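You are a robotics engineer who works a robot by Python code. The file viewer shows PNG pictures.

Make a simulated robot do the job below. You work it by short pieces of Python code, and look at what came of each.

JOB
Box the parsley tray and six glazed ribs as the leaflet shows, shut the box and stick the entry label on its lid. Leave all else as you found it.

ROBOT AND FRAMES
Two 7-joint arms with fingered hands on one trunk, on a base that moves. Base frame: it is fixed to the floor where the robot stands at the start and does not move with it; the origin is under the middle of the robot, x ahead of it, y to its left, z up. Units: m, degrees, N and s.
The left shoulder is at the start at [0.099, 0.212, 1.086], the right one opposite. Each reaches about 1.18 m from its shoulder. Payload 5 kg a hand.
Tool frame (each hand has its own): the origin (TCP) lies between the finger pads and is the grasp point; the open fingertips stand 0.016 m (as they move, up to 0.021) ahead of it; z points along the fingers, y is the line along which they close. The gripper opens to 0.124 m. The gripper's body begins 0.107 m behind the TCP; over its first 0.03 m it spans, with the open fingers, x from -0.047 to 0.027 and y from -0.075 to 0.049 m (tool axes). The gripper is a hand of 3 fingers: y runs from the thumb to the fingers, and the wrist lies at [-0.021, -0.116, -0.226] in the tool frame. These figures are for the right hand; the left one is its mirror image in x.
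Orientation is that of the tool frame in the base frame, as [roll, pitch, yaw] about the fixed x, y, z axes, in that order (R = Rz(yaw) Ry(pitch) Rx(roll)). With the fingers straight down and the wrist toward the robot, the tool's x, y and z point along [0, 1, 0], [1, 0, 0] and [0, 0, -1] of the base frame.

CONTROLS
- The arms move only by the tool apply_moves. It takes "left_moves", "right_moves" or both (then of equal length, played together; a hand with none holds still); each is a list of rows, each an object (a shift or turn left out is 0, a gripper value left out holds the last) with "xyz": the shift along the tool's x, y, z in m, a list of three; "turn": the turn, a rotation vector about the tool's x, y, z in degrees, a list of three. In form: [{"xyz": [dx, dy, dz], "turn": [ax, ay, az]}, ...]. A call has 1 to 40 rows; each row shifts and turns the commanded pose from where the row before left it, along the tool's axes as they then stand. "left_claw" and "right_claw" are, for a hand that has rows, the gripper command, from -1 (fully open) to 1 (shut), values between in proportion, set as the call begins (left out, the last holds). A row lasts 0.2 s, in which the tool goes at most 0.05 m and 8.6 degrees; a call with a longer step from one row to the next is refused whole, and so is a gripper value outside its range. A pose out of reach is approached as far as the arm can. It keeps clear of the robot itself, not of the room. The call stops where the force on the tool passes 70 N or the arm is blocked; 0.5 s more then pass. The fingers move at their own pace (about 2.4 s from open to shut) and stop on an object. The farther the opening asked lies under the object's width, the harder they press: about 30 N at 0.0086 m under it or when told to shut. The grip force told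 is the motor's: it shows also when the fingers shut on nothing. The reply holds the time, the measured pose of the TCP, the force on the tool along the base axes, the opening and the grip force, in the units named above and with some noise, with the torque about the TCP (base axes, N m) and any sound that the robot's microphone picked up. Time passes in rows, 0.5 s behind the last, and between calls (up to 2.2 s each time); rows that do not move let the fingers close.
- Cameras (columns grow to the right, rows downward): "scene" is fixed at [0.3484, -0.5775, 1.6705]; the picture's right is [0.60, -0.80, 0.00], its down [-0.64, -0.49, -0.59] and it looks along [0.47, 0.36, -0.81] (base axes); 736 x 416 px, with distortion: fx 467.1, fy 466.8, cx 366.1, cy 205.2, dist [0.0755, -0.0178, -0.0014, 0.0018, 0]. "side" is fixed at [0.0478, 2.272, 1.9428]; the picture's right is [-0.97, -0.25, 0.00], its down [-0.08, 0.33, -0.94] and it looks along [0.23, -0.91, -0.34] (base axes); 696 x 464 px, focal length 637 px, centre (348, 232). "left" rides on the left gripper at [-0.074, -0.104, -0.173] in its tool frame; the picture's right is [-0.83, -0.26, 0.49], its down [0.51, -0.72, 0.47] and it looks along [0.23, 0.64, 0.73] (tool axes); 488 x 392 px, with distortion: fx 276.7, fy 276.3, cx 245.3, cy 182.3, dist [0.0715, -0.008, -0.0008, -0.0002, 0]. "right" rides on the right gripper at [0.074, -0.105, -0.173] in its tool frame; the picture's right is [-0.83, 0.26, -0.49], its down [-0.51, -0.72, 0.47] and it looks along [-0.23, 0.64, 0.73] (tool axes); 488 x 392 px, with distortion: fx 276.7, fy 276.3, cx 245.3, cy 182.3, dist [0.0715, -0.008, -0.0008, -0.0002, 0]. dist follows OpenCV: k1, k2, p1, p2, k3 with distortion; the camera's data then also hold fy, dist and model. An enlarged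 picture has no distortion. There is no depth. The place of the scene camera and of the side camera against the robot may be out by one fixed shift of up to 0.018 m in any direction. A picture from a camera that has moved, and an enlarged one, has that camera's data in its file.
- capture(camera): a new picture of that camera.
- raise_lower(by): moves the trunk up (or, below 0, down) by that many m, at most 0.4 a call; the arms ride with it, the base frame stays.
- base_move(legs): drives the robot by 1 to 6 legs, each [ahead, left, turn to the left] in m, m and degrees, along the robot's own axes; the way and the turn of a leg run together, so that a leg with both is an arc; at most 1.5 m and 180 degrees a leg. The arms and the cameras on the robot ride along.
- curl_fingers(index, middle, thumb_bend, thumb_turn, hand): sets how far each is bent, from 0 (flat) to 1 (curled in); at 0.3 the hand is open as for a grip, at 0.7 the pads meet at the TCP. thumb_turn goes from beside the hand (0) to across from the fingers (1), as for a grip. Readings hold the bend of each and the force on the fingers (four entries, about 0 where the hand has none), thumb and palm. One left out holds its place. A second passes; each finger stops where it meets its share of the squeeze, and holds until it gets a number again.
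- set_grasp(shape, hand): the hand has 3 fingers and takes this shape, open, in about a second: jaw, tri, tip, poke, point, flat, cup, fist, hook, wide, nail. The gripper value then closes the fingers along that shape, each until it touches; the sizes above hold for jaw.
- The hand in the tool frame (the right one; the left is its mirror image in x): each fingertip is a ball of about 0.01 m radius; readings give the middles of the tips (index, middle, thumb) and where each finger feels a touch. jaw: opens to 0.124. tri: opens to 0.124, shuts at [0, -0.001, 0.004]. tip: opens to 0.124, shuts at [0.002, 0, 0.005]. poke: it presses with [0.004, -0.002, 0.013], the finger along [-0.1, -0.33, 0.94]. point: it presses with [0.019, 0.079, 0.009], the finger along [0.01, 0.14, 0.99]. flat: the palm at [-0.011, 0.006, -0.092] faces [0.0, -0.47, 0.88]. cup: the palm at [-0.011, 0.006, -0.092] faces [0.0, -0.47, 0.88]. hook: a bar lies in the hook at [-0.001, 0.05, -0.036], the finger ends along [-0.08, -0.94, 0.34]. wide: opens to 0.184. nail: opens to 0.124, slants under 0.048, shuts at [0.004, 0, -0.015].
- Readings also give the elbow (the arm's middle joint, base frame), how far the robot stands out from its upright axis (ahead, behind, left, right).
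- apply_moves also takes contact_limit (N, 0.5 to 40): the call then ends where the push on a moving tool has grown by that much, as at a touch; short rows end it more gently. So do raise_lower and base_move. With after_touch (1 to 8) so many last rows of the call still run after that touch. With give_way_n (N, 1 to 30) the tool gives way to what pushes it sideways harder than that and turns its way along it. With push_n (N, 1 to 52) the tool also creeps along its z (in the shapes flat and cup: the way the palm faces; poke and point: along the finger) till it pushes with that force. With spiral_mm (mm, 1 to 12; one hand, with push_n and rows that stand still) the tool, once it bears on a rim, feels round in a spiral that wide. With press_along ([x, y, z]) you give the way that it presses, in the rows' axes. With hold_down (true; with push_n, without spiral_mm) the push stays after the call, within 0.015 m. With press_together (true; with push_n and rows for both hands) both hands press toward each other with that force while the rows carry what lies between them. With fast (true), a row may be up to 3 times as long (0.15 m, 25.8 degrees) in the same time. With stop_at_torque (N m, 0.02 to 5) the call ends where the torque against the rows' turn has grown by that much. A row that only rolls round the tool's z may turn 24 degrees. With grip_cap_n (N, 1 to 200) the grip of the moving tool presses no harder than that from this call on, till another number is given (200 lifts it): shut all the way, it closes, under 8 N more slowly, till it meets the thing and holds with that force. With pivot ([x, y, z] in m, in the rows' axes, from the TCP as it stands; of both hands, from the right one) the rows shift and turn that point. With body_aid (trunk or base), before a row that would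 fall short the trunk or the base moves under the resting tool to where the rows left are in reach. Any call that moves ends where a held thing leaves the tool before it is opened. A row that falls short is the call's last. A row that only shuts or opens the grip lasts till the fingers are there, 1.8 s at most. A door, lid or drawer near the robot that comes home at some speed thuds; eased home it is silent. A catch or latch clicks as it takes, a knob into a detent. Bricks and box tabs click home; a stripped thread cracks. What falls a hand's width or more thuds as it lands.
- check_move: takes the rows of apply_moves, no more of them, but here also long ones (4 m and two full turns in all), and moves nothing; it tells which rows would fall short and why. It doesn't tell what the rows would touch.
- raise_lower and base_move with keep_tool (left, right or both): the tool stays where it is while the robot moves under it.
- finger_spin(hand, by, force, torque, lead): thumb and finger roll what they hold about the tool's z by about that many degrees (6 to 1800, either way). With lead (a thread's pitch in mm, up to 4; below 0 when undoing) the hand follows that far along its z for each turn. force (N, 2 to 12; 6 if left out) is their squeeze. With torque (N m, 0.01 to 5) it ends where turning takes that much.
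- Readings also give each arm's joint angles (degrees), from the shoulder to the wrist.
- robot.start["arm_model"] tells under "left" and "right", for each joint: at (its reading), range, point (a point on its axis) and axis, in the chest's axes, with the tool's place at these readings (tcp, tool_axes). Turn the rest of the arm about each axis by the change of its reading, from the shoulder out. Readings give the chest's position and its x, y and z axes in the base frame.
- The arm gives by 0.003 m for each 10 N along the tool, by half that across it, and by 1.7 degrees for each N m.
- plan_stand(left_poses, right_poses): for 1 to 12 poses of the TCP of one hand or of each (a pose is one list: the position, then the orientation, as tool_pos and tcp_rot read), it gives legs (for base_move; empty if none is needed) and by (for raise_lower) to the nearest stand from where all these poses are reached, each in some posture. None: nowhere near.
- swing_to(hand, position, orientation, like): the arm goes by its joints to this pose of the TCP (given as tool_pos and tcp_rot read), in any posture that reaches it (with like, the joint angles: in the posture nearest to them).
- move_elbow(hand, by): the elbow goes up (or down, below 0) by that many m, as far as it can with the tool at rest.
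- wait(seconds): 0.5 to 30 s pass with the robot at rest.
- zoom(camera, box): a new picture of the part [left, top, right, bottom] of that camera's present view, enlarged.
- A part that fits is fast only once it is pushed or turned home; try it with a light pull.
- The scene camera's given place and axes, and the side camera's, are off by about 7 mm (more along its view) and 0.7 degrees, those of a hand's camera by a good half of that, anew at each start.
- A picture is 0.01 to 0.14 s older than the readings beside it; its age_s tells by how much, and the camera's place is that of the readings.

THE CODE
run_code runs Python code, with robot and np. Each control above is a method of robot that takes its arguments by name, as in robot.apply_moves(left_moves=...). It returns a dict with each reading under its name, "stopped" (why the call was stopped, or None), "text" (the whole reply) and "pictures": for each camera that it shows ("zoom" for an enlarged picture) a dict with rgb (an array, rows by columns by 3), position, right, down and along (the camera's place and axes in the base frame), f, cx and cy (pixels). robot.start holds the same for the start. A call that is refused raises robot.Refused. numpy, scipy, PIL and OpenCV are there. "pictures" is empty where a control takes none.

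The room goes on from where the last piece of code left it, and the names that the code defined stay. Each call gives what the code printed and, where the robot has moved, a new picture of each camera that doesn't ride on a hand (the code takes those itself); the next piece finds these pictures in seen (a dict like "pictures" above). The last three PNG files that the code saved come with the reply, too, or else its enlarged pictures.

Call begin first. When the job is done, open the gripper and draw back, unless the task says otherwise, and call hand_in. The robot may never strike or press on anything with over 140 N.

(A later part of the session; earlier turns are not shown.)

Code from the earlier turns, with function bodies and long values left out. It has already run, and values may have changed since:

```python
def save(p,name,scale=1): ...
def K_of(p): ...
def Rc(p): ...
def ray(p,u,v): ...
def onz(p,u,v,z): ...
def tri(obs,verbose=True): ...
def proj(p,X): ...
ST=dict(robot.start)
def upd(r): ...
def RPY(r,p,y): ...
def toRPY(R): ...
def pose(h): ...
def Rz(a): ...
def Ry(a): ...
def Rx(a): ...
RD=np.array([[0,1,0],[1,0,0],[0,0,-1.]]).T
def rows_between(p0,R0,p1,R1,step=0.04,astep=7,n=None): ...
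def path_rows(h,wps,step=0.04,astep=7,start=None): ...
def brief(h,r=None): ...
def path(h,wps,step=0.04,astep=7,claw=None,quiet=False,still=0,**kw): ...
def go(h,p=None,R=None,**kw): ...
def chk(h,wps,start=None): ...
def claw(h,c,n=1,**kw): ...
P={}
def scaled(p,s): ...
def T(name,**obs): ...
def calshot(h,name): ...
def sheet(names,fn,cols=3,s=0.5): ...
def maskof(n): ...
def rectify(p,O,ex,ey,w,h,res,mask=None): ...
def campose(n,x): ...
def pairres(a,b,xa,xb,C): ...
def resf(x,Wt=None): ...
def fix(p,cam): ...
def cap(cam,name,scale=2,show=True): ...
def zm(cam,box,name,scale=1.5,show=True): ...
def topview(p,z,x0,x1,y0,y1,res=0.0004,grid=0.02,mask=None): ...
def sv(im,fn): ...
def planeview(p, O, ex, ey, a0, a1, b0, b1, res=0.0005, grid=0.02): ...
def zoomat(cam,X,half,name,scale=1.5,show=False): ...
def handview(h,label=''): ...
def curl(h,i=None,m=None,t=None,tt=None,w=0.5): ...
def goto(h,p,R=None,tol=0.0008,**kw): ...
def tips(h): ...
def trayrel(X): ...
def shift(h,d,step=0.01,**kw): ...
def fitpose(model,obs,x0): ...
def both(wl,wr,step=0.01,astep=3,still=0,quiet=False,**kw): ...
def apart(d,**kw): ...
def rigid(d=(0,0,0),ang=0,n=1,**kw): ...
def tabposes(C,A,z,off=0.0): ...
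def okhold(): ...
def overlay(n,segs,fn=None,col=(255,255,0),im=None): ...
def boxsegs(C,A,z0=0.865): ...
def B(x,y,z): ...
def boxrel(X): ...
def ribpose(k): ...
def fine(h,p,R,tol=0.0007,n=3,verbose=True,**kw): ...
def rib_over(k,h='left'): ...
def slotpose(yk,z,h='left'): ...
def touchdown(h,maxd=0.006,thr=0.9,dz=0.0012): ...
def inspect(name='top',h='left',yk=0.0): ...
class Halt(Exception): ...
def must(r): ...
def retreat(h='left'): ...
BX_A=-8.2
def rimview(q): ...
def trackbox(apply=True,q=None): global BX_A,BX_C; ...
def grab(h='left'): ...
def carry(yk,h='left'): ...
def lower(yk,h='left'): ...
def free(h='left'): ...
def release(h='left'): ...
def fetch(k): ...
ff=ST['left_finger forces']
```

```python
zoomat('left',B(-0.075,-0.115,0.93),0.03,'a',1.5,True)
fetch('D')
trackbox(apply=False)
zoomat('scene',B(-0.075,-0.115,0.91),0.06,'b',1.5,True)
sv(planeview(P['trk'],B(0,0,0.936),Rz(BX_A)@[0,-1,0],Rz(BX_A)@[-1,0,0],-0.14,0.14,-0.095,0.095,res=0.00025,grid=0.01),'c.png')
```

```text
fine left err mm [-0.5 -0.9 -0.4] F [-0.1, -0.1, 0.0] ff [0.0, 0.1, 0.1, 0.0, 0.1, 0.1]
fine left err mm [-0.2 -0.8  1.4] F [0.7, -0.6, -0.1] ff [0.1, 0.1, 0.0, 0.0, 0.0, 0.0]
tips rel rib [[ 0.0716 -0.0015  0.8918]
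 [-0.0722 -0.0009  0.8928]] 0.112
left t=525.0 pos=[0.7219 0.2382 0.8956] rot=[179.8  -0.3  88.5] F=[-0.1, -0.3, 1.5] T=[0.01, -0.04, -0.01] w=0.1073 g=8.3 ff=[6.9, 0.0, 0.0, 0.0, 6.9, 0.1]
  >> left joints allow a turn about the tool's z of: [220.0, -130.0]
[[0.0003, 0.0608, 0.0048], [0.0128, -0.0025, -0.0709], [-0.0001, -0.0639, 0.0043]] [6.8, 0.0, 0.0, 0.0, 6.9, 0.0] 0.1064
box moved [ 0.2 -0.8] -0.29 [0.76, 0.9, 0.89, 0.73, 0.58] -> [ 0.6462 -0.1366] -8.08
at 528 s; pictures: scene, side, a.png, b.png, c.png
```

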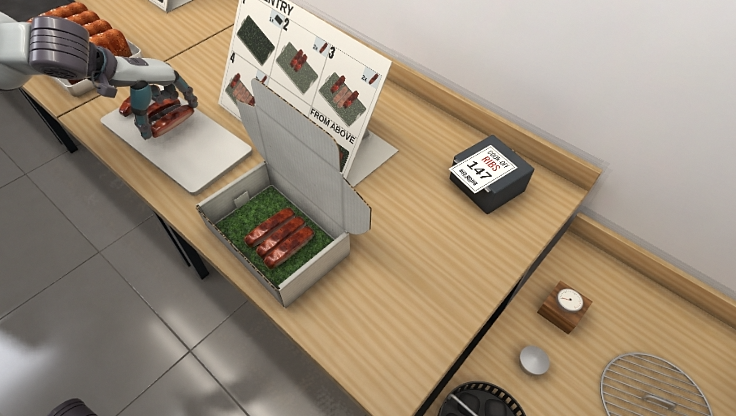

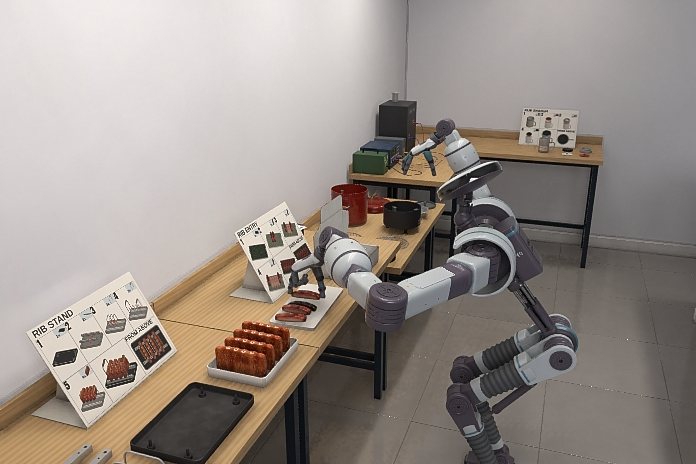

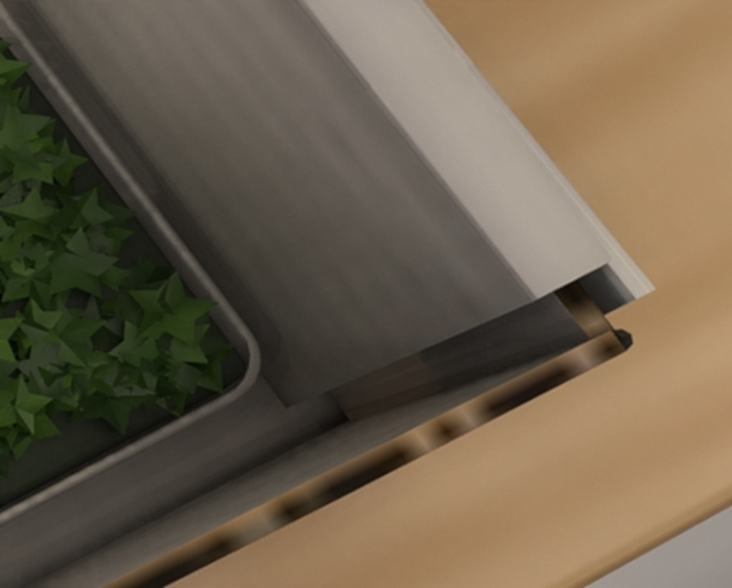

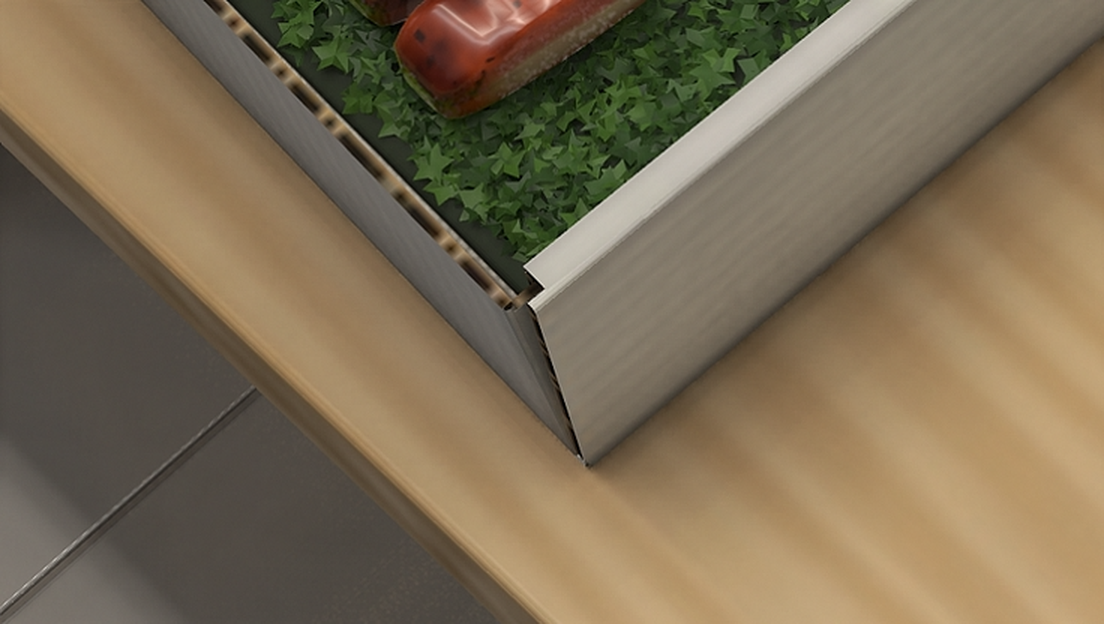

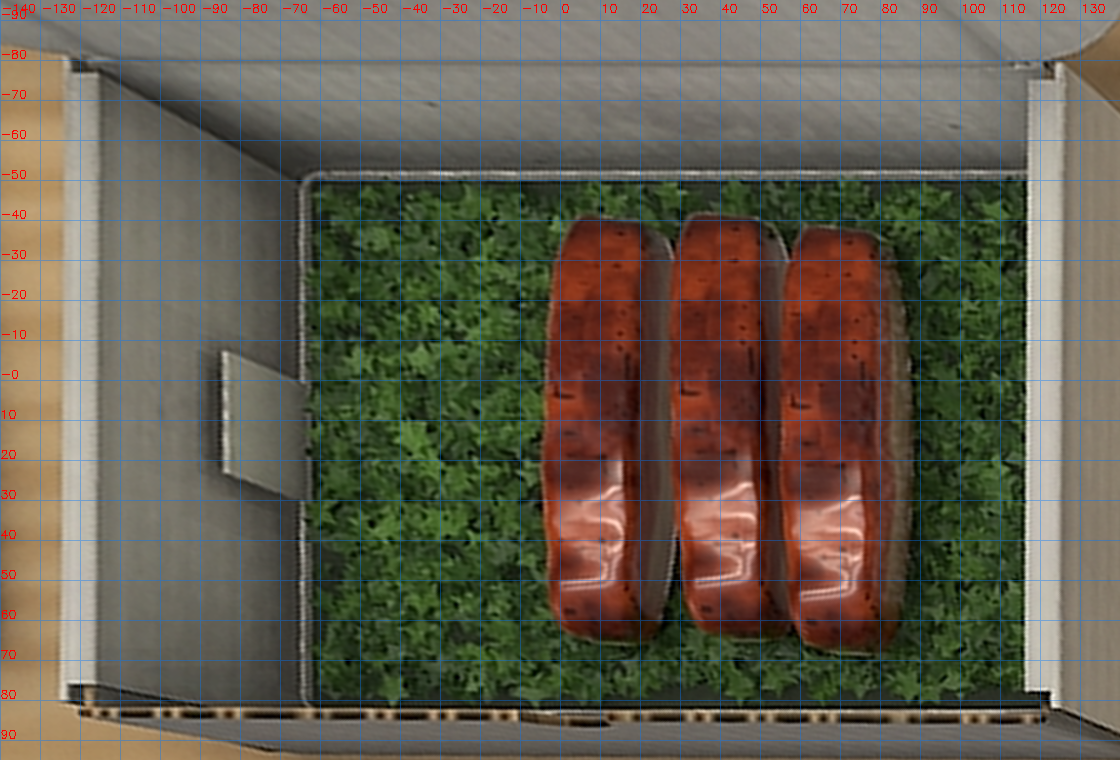

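```python
trackbox(q=P['trk'])
XOFF=0.0008
def slotpose(yk,z,h='left'):
    R=Rz(BX_A+0.3)@RD;t=np.array(ST[h+'_fingertips']);g=(t[0]+t[2])/2
    return B(XOFF,-0.0007+yk,z)-R@g,R
def release(h='left'):
    w=ST[h+'_gripper_width'];c=max(-0.88,min(-0.85,1-(w+0.008)/0.062));print('w',w,'claw',c)
    claw(h,c,4);upd(robot.wait(seconds=1.2));print(ST[h+'_fingertips'],boxrel(tips(h)[[0,2]]),ST[h+'_finger forces'])
carry(0.0462);lower(0.0462);release()
cap('left','b');zoomat('scene',B(0,0,0.91),0.11,'a',1.5,True)
```

```text
box moved [ 0.2 -0.8] -0.29 [0.76, 0.9, 0.89, 0.73, 0.58] -> [ 0.6462 -0.1375] -8.37
left t=534.6 pos=[ 0.6385 -0.0895  0.9985] rot=[179.9  -0.1  82. ] F=[-0.8, -0.9, -0.6] T=[-0.01, -0.05, -0.04] w=0.0928 g=0.0 ff=[0.1, 0.1, 0.0, 0.0, 0.1, 0.0]
  STOPPED: stopped in row 20 (left hand): the held thing left the tool; the commanded pose is now the measured one
  >> left joints allow a turn about the tool's z of: [240.0, -110.0]
  >> stopped in row 20 (left hand): the held thing left the tool; the commanded pose is now the measured one
Traceback (most recent call last):
  File "code68", line 10, in <module>
    carry(0.0462);lower(0.0462);release()
    ~~~~~^^^^^^^^
  File "code61", line 4, in carry
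    must(path(h,[([p[0]-0.01,p[1],0.99],R),([0.63,max(0.10,p[1]-0.06),0.995],Rs),(ps+Rz(BX_A)@[-0.025,0,0.005],Rs),(ps+Rz(BX_A)@[-0.003,0,0],Rs)],step=0.025,quiet=True))
    ~~~~^^^^^^^^^^^^^^^^^^^^^^^^^^^^^^^^^^^^^^^^^^^^^^^^^^^^^^^^^^^^^^^^^^^^^^^^^^^^^^^^^^^^^^^^^^^^^^^^^^^^^^^^^^^^^^^^^^^^^^^^^^^^^^^^^^^^^^^^^^^^^^^^^^^^^^^^^^^^^^^^^
  File "code59", line 4, in must
    if r and r.get('stopped'): raise Halt(r['stopped'])
                               ^^^^^^^^^^^^^^^^^^^^^^^^
Halt: stopped in row 20 (left hand): the held thing left the tool; the commanded pose is now the measured one
at 535 s; pictures: scene, side
```

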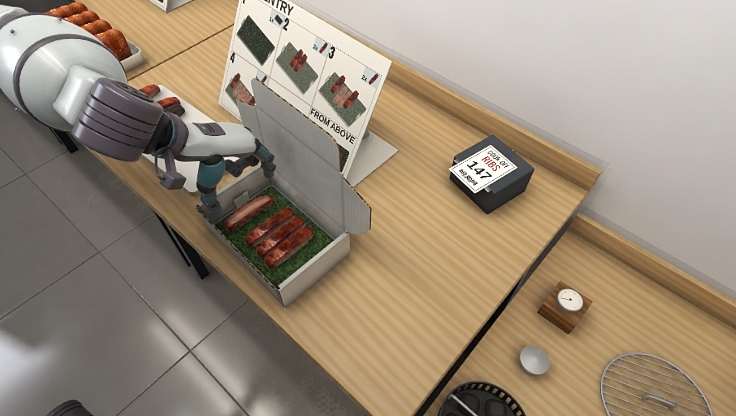

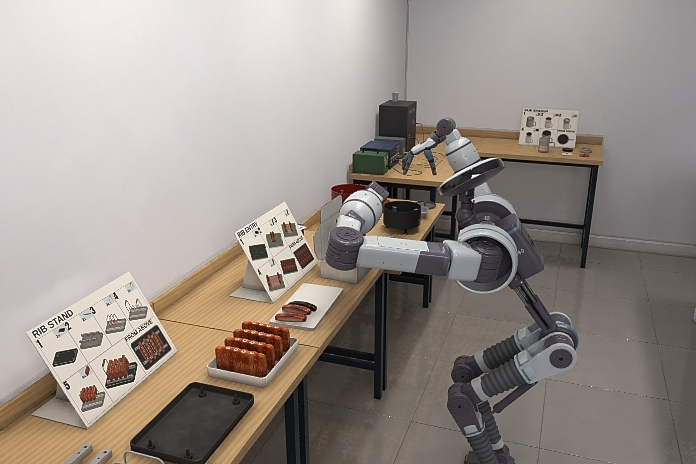

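```python
must(go('left',[0.60,-0.06,1.03],RD,quiet=True))
upd(robot.set_grasp(shape='tip',hand='left'))
inspect(yk=0.05);trackbox()
zoomat('scene',B(0,0.04,0.89),0.085,'a',1.5,True)
```

```text
box moved [0. 0.] 0.0 [0.75, 0.9, 0.88, 0.76, 0.58] -> [ 0.6462 -0.1375] -8.37
at 543 s; pictures: scene, side, top.png, a.png
```

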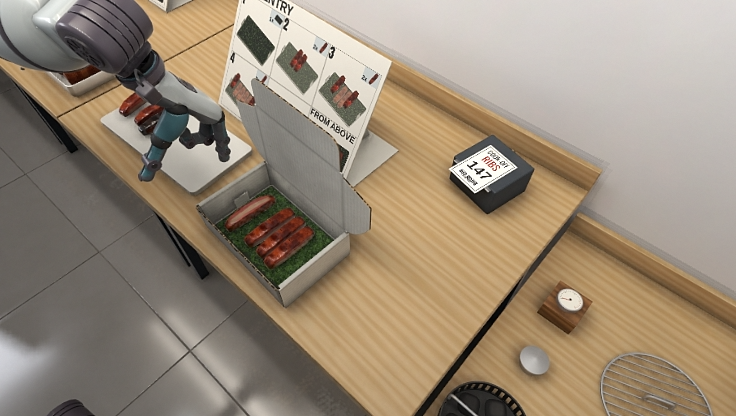

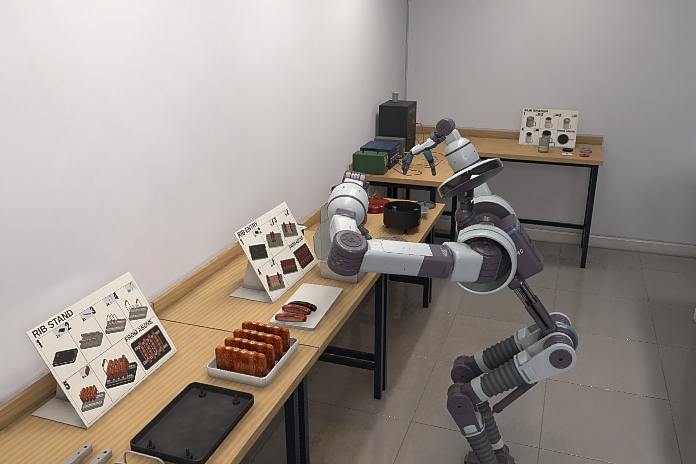

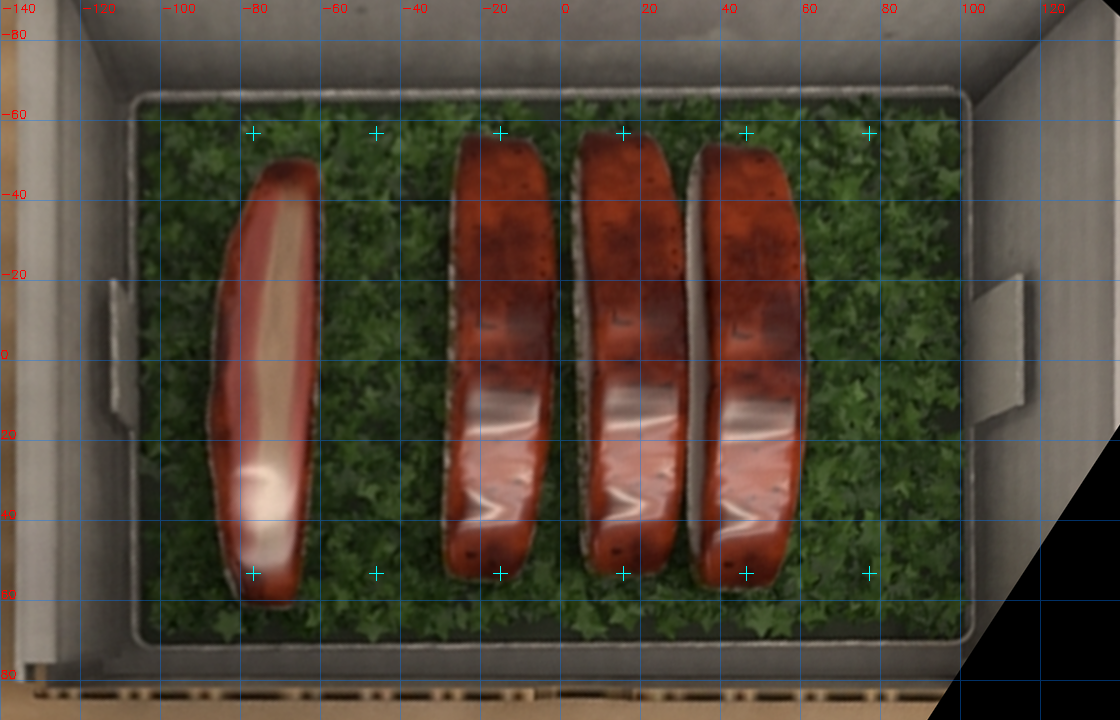

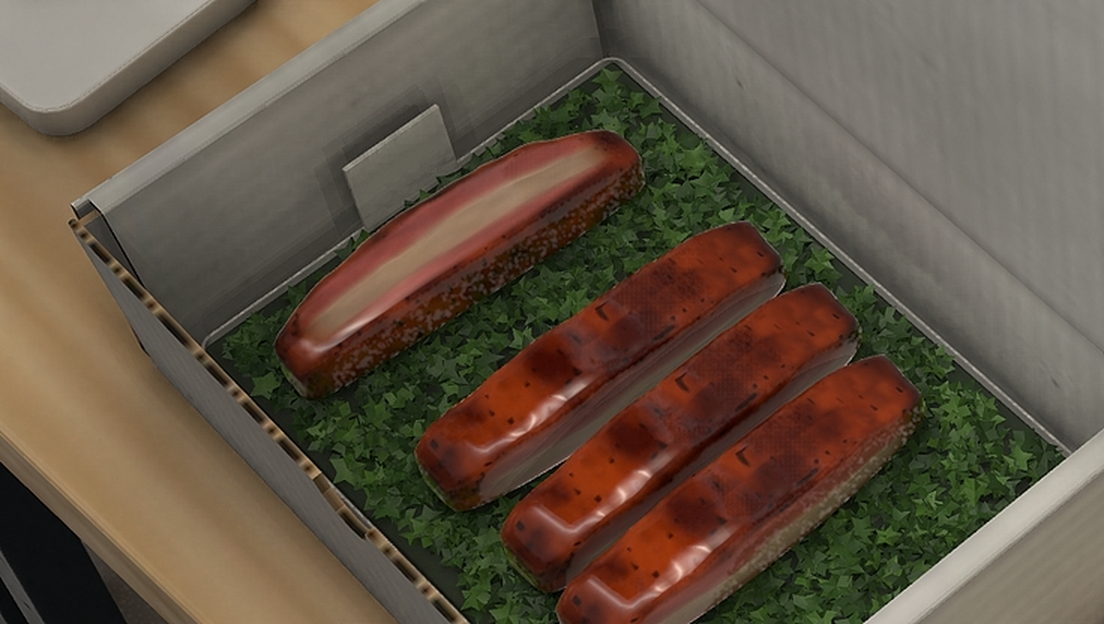

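```python
def tiltpose(x,y,z,yaw,tilt,h='left',g=None):
    R=Rz(BX_A+yaw)@Rx(-tilt)@RD   # tilt>0: wrist to the left
    t=np.array(ST[h+'_fingertips']);g=(t[0]+t[2])/2 if g is None else g
    return B(x,y,z)-R@g,R
claw('left',-0.86,5,grip_cap_n=200);upd(robot.wait(seconds=1));print(ST['left_fingertips'])
YD=-2.8
chk('left',[tiltpose(-0.03,0.071,1.0,YD,12),tiltpose(-0.002,0.071,0.89,YD,12),tiltpose(-0.002,0.066,0.897,YD,-46)])
must(path('left',[tiltpose(-0.03,0.071,1.0,YD,12),tiltpose(-0.004,0.071,0.975,YD,12)],step=0.02,quiet=True))
must(fine('left',*tiltpose(-0.002,0.071,0.955,YD,12)))
must(go('left',*tiltpose(-0.002,0.071,0.912,YD,12),step=0.006,contact_limit=3))
must(fine('left',*tiltpose(-0.002,0.071,0.910,YD,12),n=2,contact_limit=3));print(boxrel(tips('left')))
cap('left','b');zoomat('scene',B(0,0.04,0.9),0.1,'a',1.5,True)
```

```text
left t=547.0 pos=[ 0.6028 -0.006   1.0362] rot=[-156.    -0.1   82.1] F=[-0.1, 0.0, -1.0] T=[-0.04, 0.02, -0.02] w=0.1111 g=0.1 ff=[0.0, 0.0, 0.1, 0.1, 0.0, 0.0]
  >> left joints allow a turn about the tool's z of: [170.0, -110.0]
[[-0.0002, 0.0625, 0.0056], [0.0121, -0.0044, -0.0569], [0.0001, -0.0676, 0.0034]]
every row is in reach
left fingertips at the last pose, as now bent (base frame): [[0.719, -0.083, 0.896], [0.646, -0.106, 0.949], [0.59, -0.06, 0.898]]
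fine left err mm [ 0.6 -0.2  0. ] F [-0.2, 0.5, -0.1] ff [0.1, 0.0, 0.0, 0.0, 0.0, 0.0]
left t=553.4 pos=[ 0.6572 -0.065   0.9162] rot=[-179.8   12.3   78.4] F=[0.1, 0.0, -0.2] T=[0.0, 0.06, -0.01] w=0.1111 g=0.0 ff=[0.1, 0.0, 0.0, 0.1, 0.0, 0.0]
  >> left joints allow a turn about the tool's z of: [240.0, -100.0]
fine left err mm [0.4 0.6 0.1] F [-0.8, 0.3, -0.3] ff [0.0, 0.0, 0.1, 0.0, 0.0, 0.0]
[[ 0.0633  0.0683  0.909 ]
 [-0.0023  0.0966  0.9676]
 [-0.0667  0.0751  0.9113]]
at 556 s; pictures: scene, side, b.png, a.png
```

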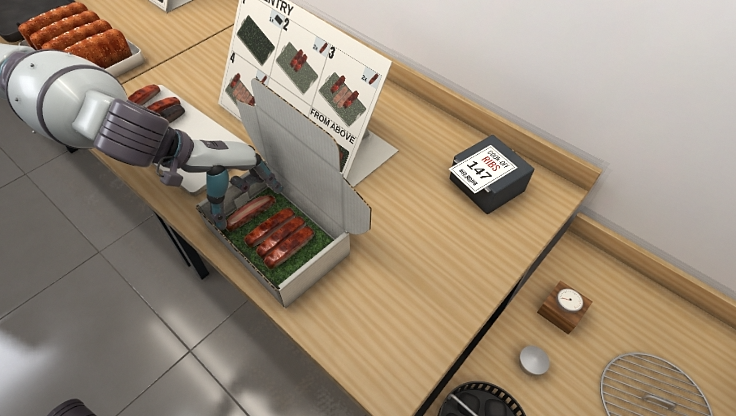

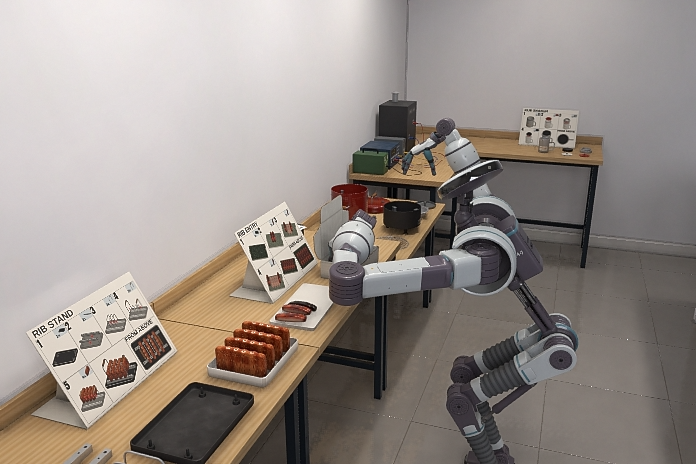

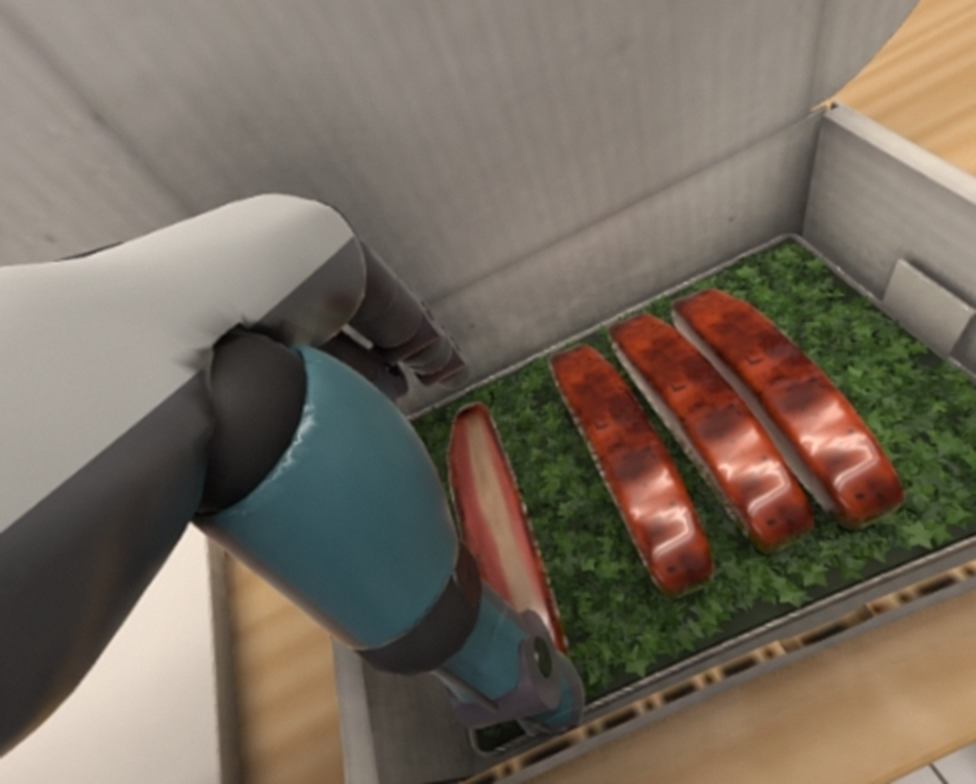

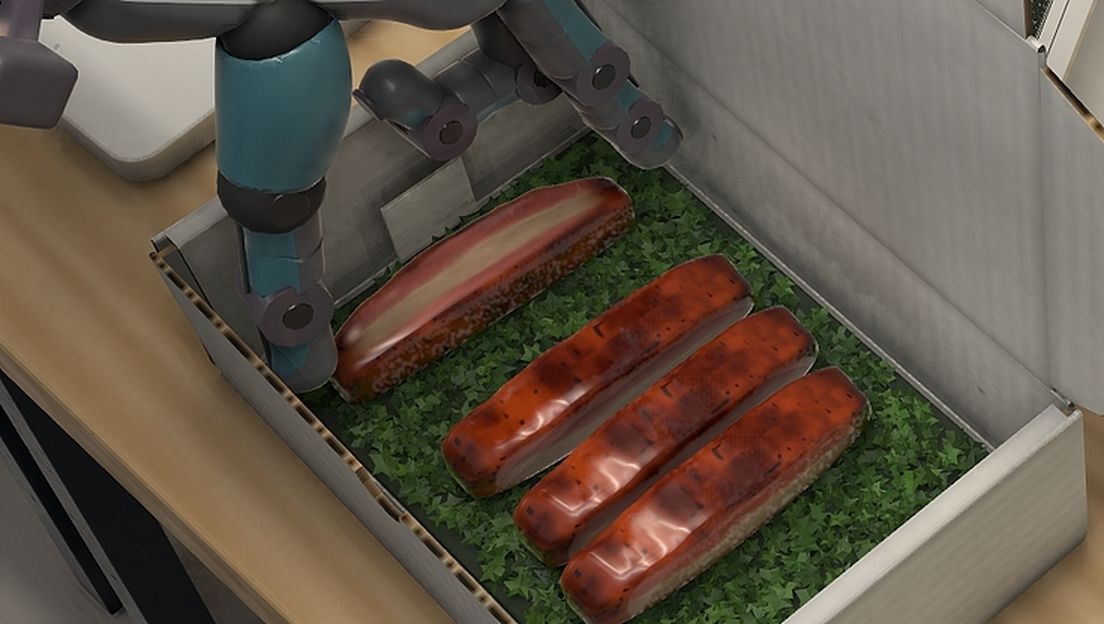

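```python
claw('left',-0.93,5);upd(robot.wait(seconds=1));print(ST['left_fingertips'],boxrel(tips('left')),ST['left_finger forces'])
r=go('left',*tiltpose(-0.0025,0.0705,0.8905,YD,12),step=0.002,contact_limit=4,still=2);print(boxrel(tips('left')))
cap('left','b');zoomat('scene',B(0,0.04,0.9),0.1,'a',1.5,True)
```

```text
left t=564.2 pos=[ 0.6578 -0.0661  0.9144] rot=[-180.    12.2   79. ] F=[0.9, -0.2, -0.9] T=[-0.02, -0.05, 0.05] w=0.1141 g=0.0 ff=[0.0, 0.0, 0.1, 0.0, 1.1, 0.0]
  >> left joints allow a turn about the tool's z of: [240.0, -100.0]
[[-0.0004, 0.065, 0.0049], [0.0121, -0.0044, -0.0569], [0.0001, -0.0712, 0.0024]] [[ 0.0659  0.0679  0.9097]
 [-0.0022  0.0964  0.9676]
 [-0.0701  0.0753  0.9123]] [0.0, 0.0, 0.1, 0.1, 1.0, 0.1]
left t=568.5 pos=[ 0.6549 -0.068   0.8956] rot=[-179.9   11.9   79. ] F=[2.8, -1.3, 1.6] T=[-0.01, 0.05, 0.03] w=0.113 g=0.0 ff=[0.1, 0.0, 0.0, 0.0, 2.7, 0.1]
  >> left joints allow a turn about the tool's z of: [240.0, -100.0]
[[ 0.0633  0.0656  0.8908]
 [-0.0048  0.0937  0.9488]
 [-0.0731  0.073   0.8929]]
at 569 s; pictures: scene, side, b.png, a.png
```

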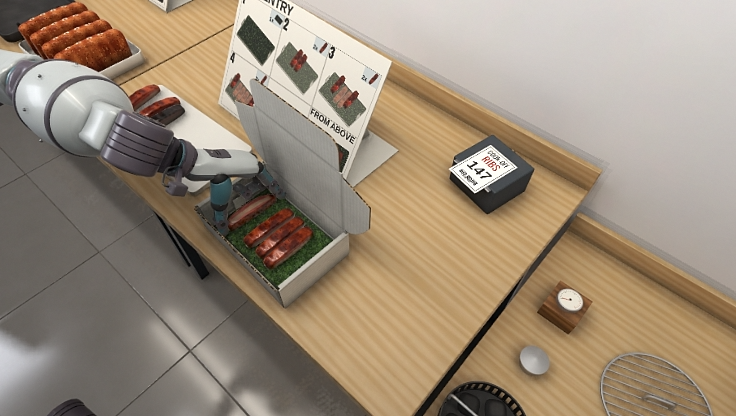

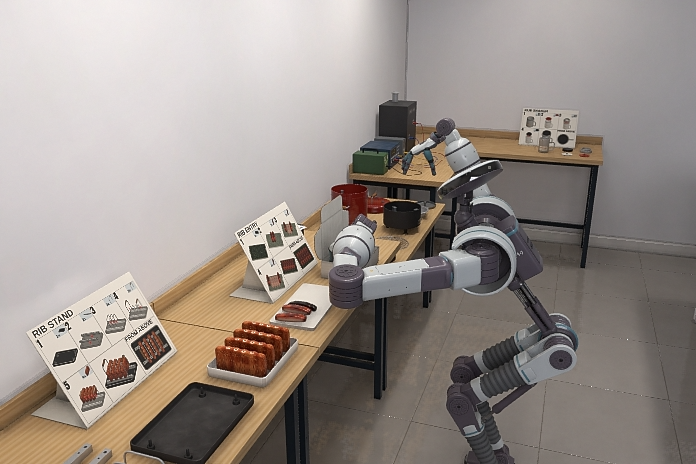

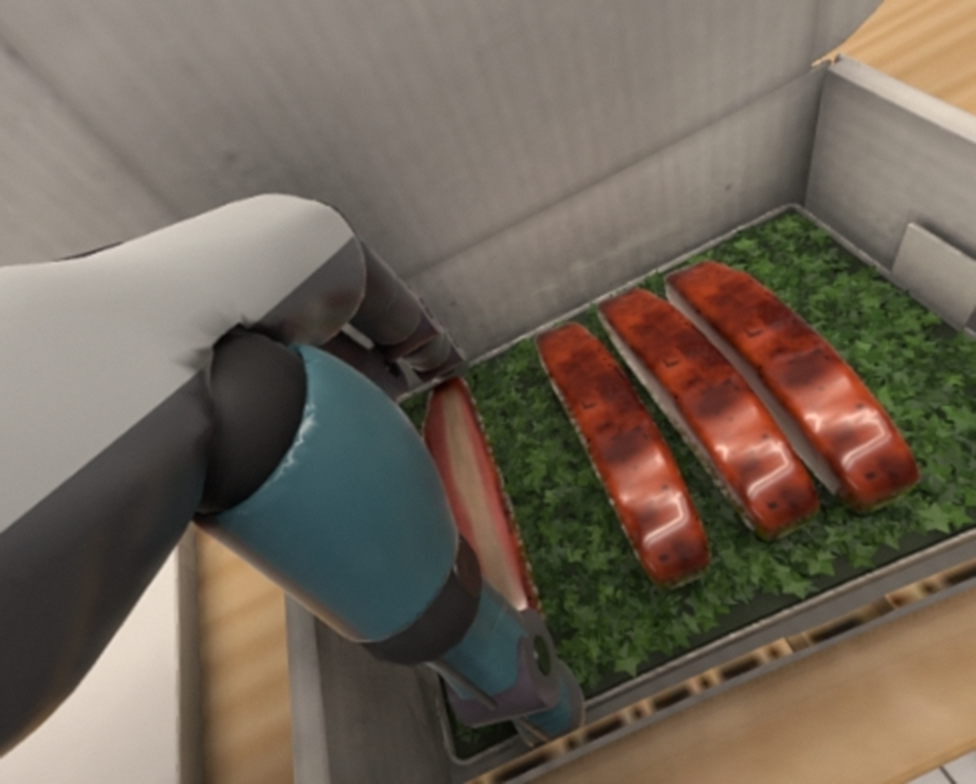

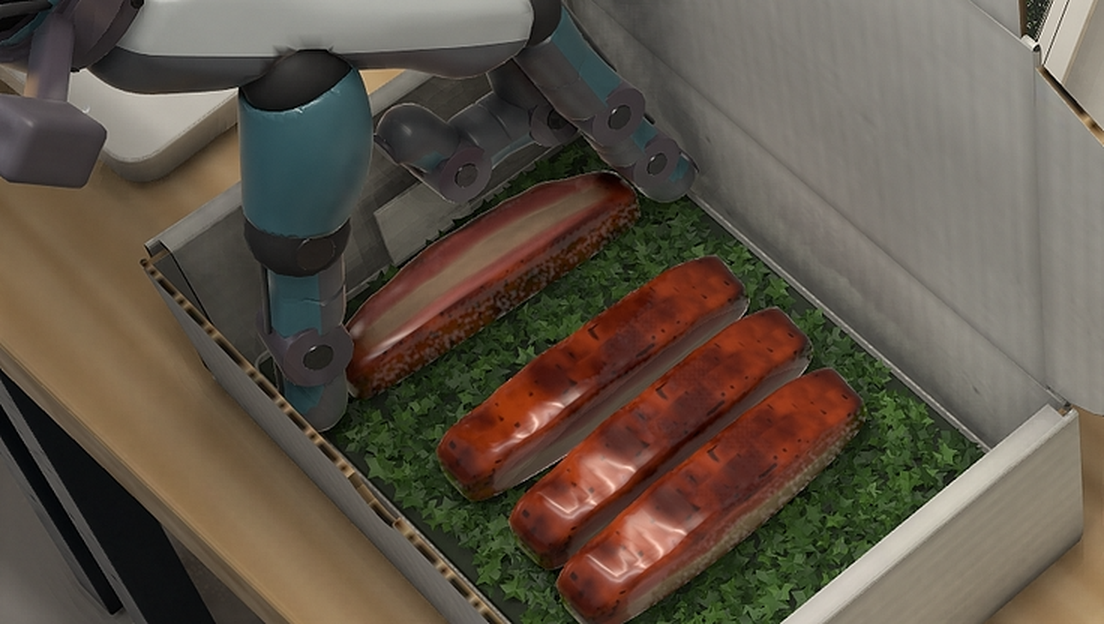

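```python
shift('left',Rz(BX_A)@[0.0025,0.0018,-0.0008],step=0.002,still=2);print(boxrel(tips('left')))
claw('left',1,5,grip_cap_n=8);upd(robot.wait(seconds=0.5));print(boxrel(tips('left')),ST['left_fingertips'],ST['left_finger forces'])
must(shift('left',[0,0,0.007],step=0.002,still=2));print(boxrel(tips('left')))
cap('left','b');zoomat('scene',B(0,0.04,0.9),0.1,'a',1.5,True)
```

```text
left t=572.5 pos=[ 0.6591 -0.0666  0.8929] rot=[180.   11.8  78.8] F=[-1.5, 0.5, 0.4] T=[0.04, 0.08, -0.08] w=0.1108 g=0.1 ff=[2.9, 0.0, 0.1, 0.0, 1.6, 0.1]
  >> left joints allow a turn about the tool's z of: [240.0, -100.0]
[[ 0.0706  0.068   0.8883]
 [-0.0008  0.0956  0.9461]
 [-0.0665  0.0745  0.8896]]
left t=574.2 pos=[ 0.6596 -0.0665  0.8929] rot=[179.9  11.8  78.9] F=[-0.7, -0.6, 1.3] T=[-0.06, -0.01, -0.01] w=0.1077 g=7.1 ff=[7.2, 0.0, 0.1, 0.0, 7.7, 0.0]
  >> left joints allow a turn about the tool's z of: [240.0, -100.0]
[[ 0.0644  0.068   0.8885]
 [ 0.0015  0.0995  0.9593]
 [-0.0619  0.0739  0.8895]] [[-0.0003, 0.0616, 0.0047], [0.0131, -0.0026, -0.0706], [-0.0006, -0.0648, 0.0035]] [7.2, 0.0, 0.0, 0.1, 7.7, 0.0]
left t=576.2 pos=[ 0.6582 -0.0658  0.8997] rot=[180.   11.8  78.9] F=[-0.1, 0.2, -0.9] T=[-0.01, 0.03, -0.03] w=0.1078 g=7.9 ff=[7.5, 0.1, 0.1, 0.0, 7.5, 0.1]
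  >> left joints allow a turn about the tool's z of: [240.0, -100.0]
[[ 0.0629  0.0684  0.8952]
 [ 0.0001  0.1     0.9661]
 [-0.0623  0.0749  0.8955]]
at 577 s; pictures: scene, side, b.png, a.png
```

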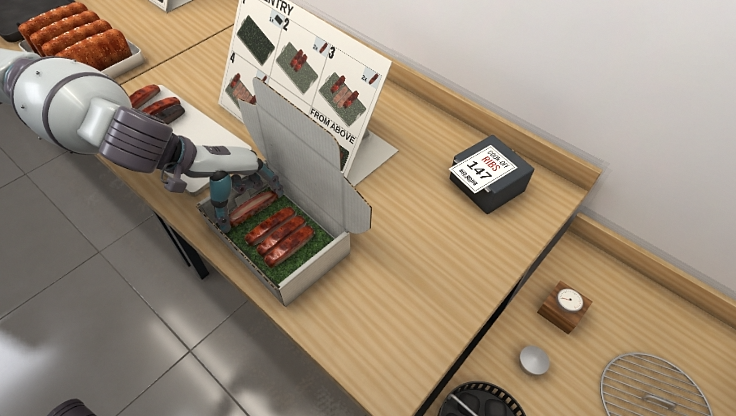

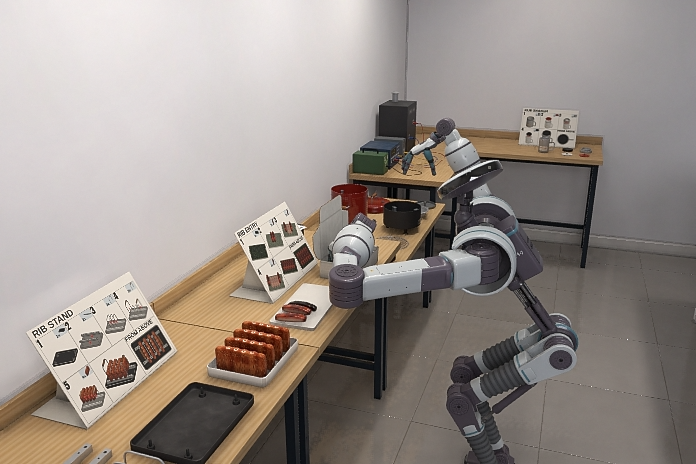

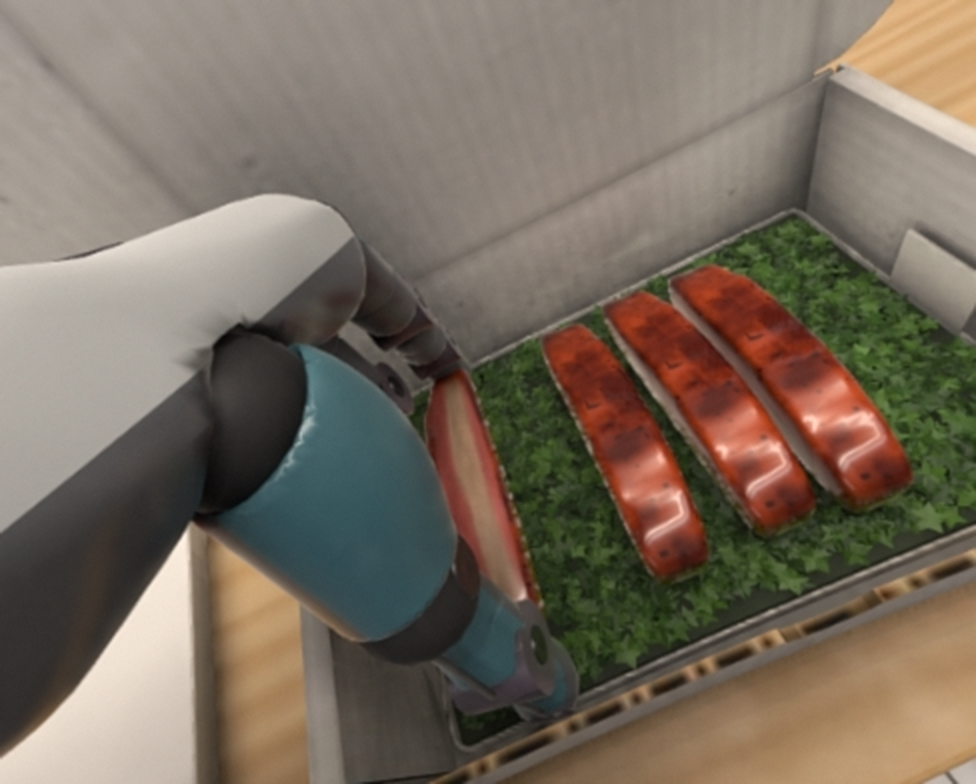

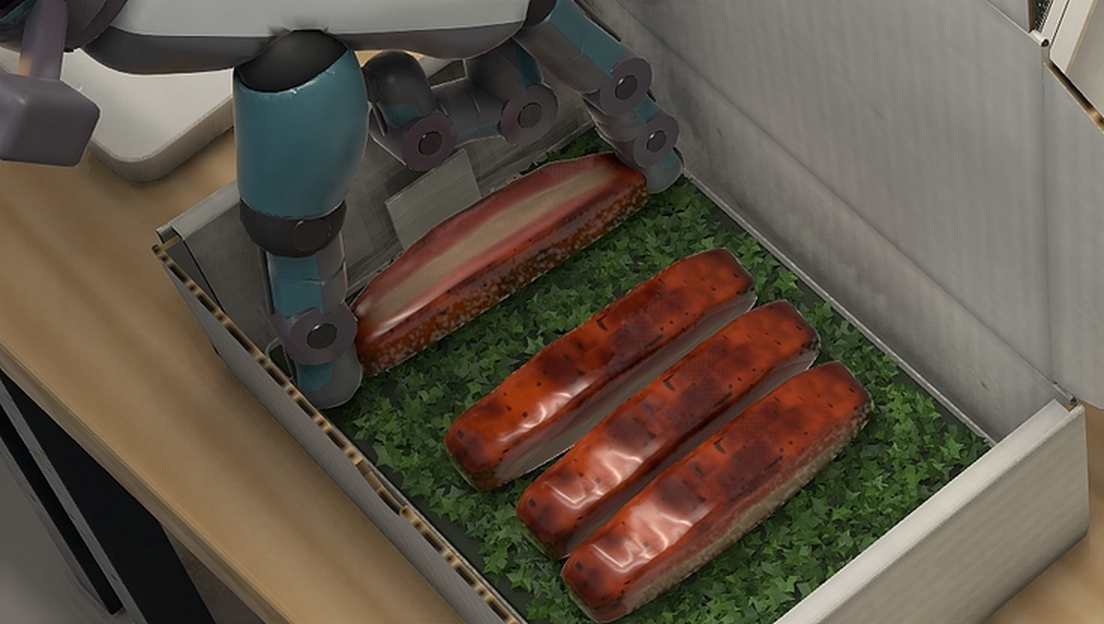

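```python
must(path('left',[tiltpose(0.001,0.069,0.896,-2,0),tiltpose(0.001,0.067,0.897,-1,-15),tiltpose(0.001,0.065,0.897,0,-30)],step=0.003,astep=2,contact_limit=4));print(boxrel(tips('left')))
cap('left','b',show=False);zoomat('scene',B(0,0.02,0.92),0.12,'a',1.5,True)
must(path('left',[tiltpose(0.001,0.063,0.897,0,-45)],step=0.003,astep=2,contact_limit=4));print(boxrel(tips('left')))
cap('left','b');zoomat('side',B(0,0.0,0.95),0.14,'c',1.5,True)
```

```text
left t=583.9 pos=[ 0.6567 -0.0772  0.9009] rot=[179.8 -30.   81.7] F=[-0.7, -0.1, -0.7] T=[-0.01, -0.01, 0.01] w=0.1066 g=7.8 ff=[7.7, 0.0, 0.0, 0.1, 7.6, 0.0]
  >> left joints allow a turn about the tool's z of: [230.0, -110.0]
[[ 0.0632  0.0632  0.8969]
 [-0.0012  0.0372  0.9686]
 [-0.0621  0.0634  0.897 ]]
left t=586.9 pos=[ 0.6581 -0.0793  0.9014] rot=[180.  -44.9  81.6] F=[0.4, 0.2, -1.3] T=[0.0, 0.0, 0.02] w=0.1069 g=8.1 ff=[7.8, 0.0, 0.0, 0.0, 7.6, 0.1]
  >> left joints allow a turn about the tool's z of: [190.0, -70.0]
[[ 0.0649  0.0623  0.8979]
 [ 0.0006  0.0187  0.9607]
 [-0.0604  0.0624  0.8984]]
at 588 s; pictures: scene, side, a.png, b.png, c.png
```

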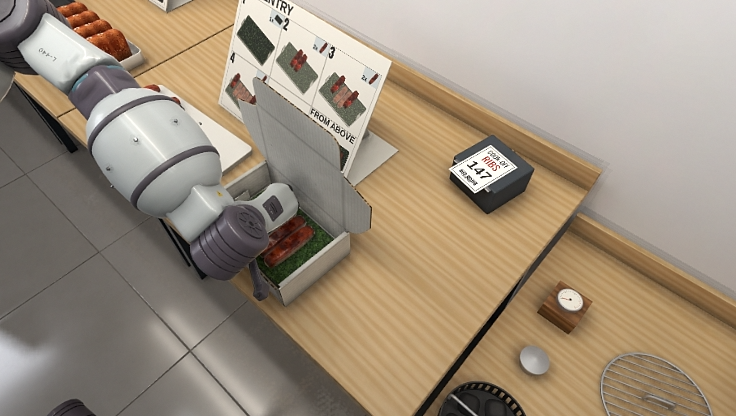

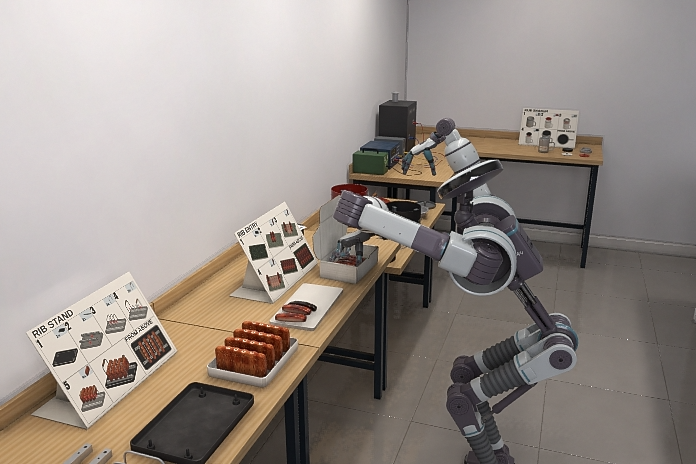

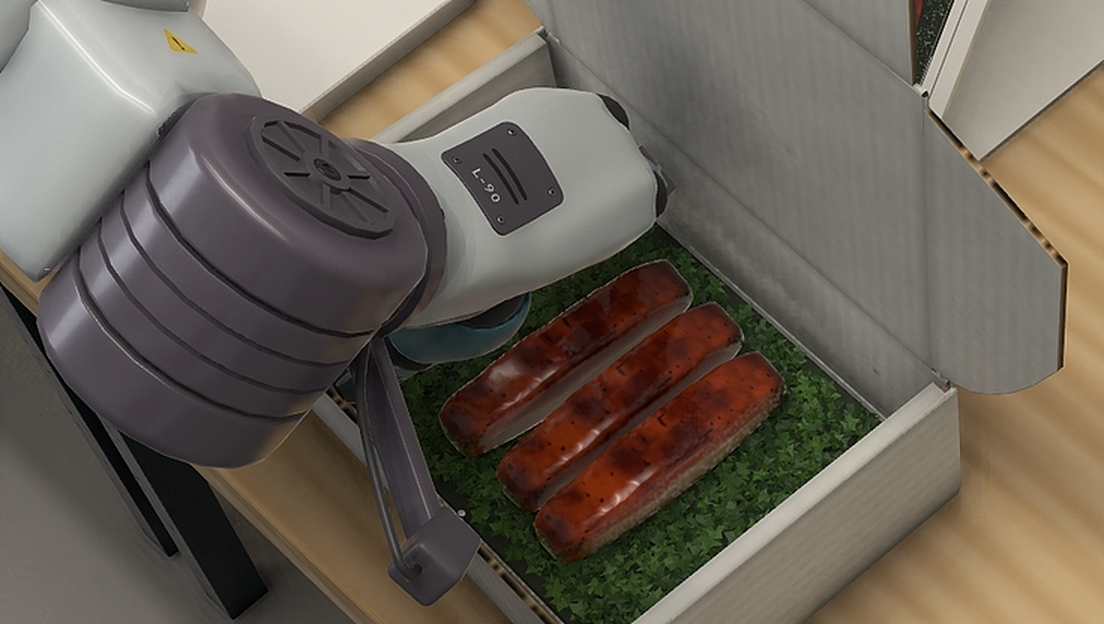

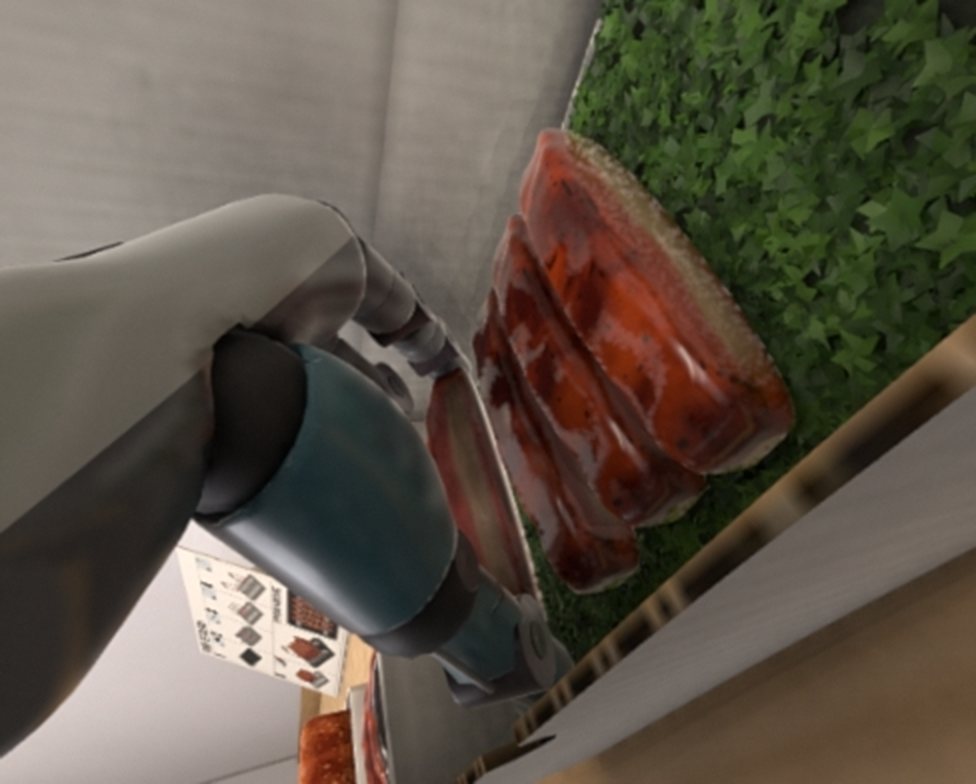

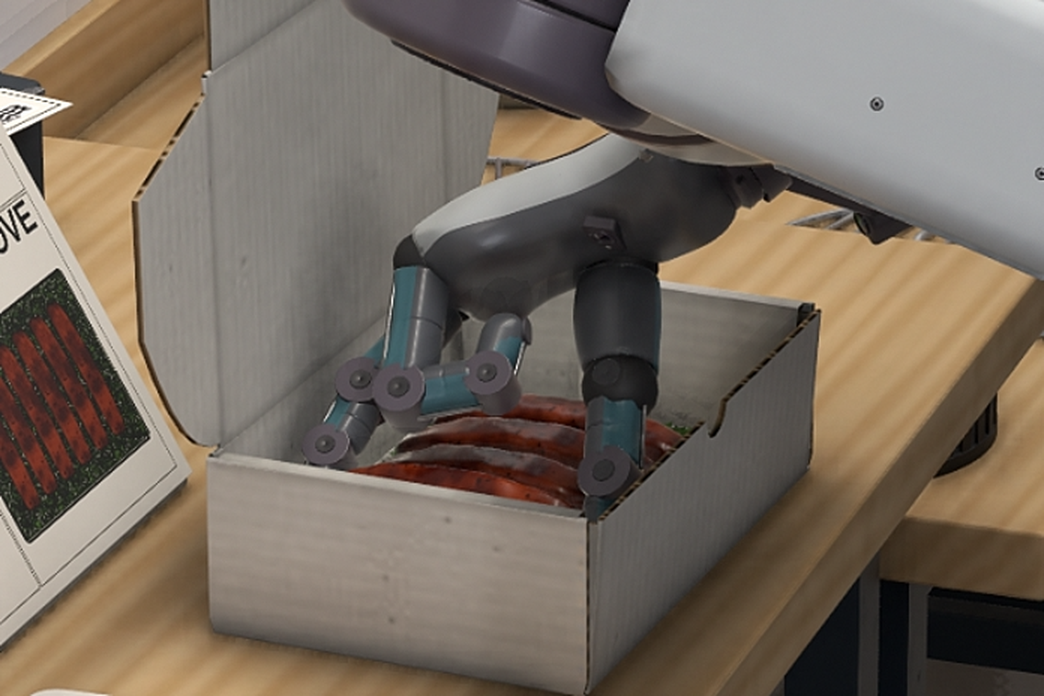

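```python
must(path('left',[tiltpose(0.0015,0.061,0.897,0,-48)],step=0.003,astep=1.5,contact_limit=4))
touchdown('left',maxd=0.008);print(boxrel(tips('left')))
claw('left',-0.88,4);upd(robot.wait(seconds=1.2));print(ST['left_fingertips'],boxrel(tips('left')[[0,2]]),ST['left_finger forces'])
cap('left','b');zoomat('side',B(0,0.0,0.95),0.14,'c',1.5,True)
```

```text
left t=590.8 pos=[ 0.6585 -0.0797  0.8977] rot=[-179.8  -48.    81.6] F=[0.0, 0.6, -0.5] T=[-0.05, -0.01, 0.02] w=0.1069 g=8.1 ff=[7.7, 0.0, 0.0, 0.0, 7.7, 0.0]
  >> left joints allow a turn about the tool's z of: [180.0, -60.0]
  z 0.8973 F [0.4, 0.5, 0.0]
  z 0.8967 F [-0.2, -0.4, -0.1]
  z 0.894 F [0.1, 0.2, -1.0]
  z 0.8937 F [0.6, 0.1, -1.7]
  z 0.8929 F [0.2, -0.9, 2.0]
[[ 0.0656  0.0636  0.8895]
 [ 0.0015  0.0164  0.9498]
 [-0.0585  0.0627  0.8902]]
left t=599.3 pos=[ 0.6592 -0.0784  0.8929] rot=[-179.8  -48.1   81.6] F=[0.9, -0.4, 1.0] T=[0.01, 0.01, -0.03] w=0.1113 g=0.1 ff=[0.1, 0.0, 0.1, 0.1, 1.1, 0.0]
  >> left joints allow a turn about the tool's z of: [180.0, -60.0]
[[-0.0001, 0.0688, 0.0041], [0.0131, -0.0041, -0.0636], [0.0001, -0.069, 0.004]] [[ 0.0729  0.0635  0.8896]
 [-0.0649  0.0633  0.8902]] [1.5, 0.0, 0.0, 0.1, 3.1, 0.0]
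at 601 s; pictures: scene, side, b.png, c.png
```

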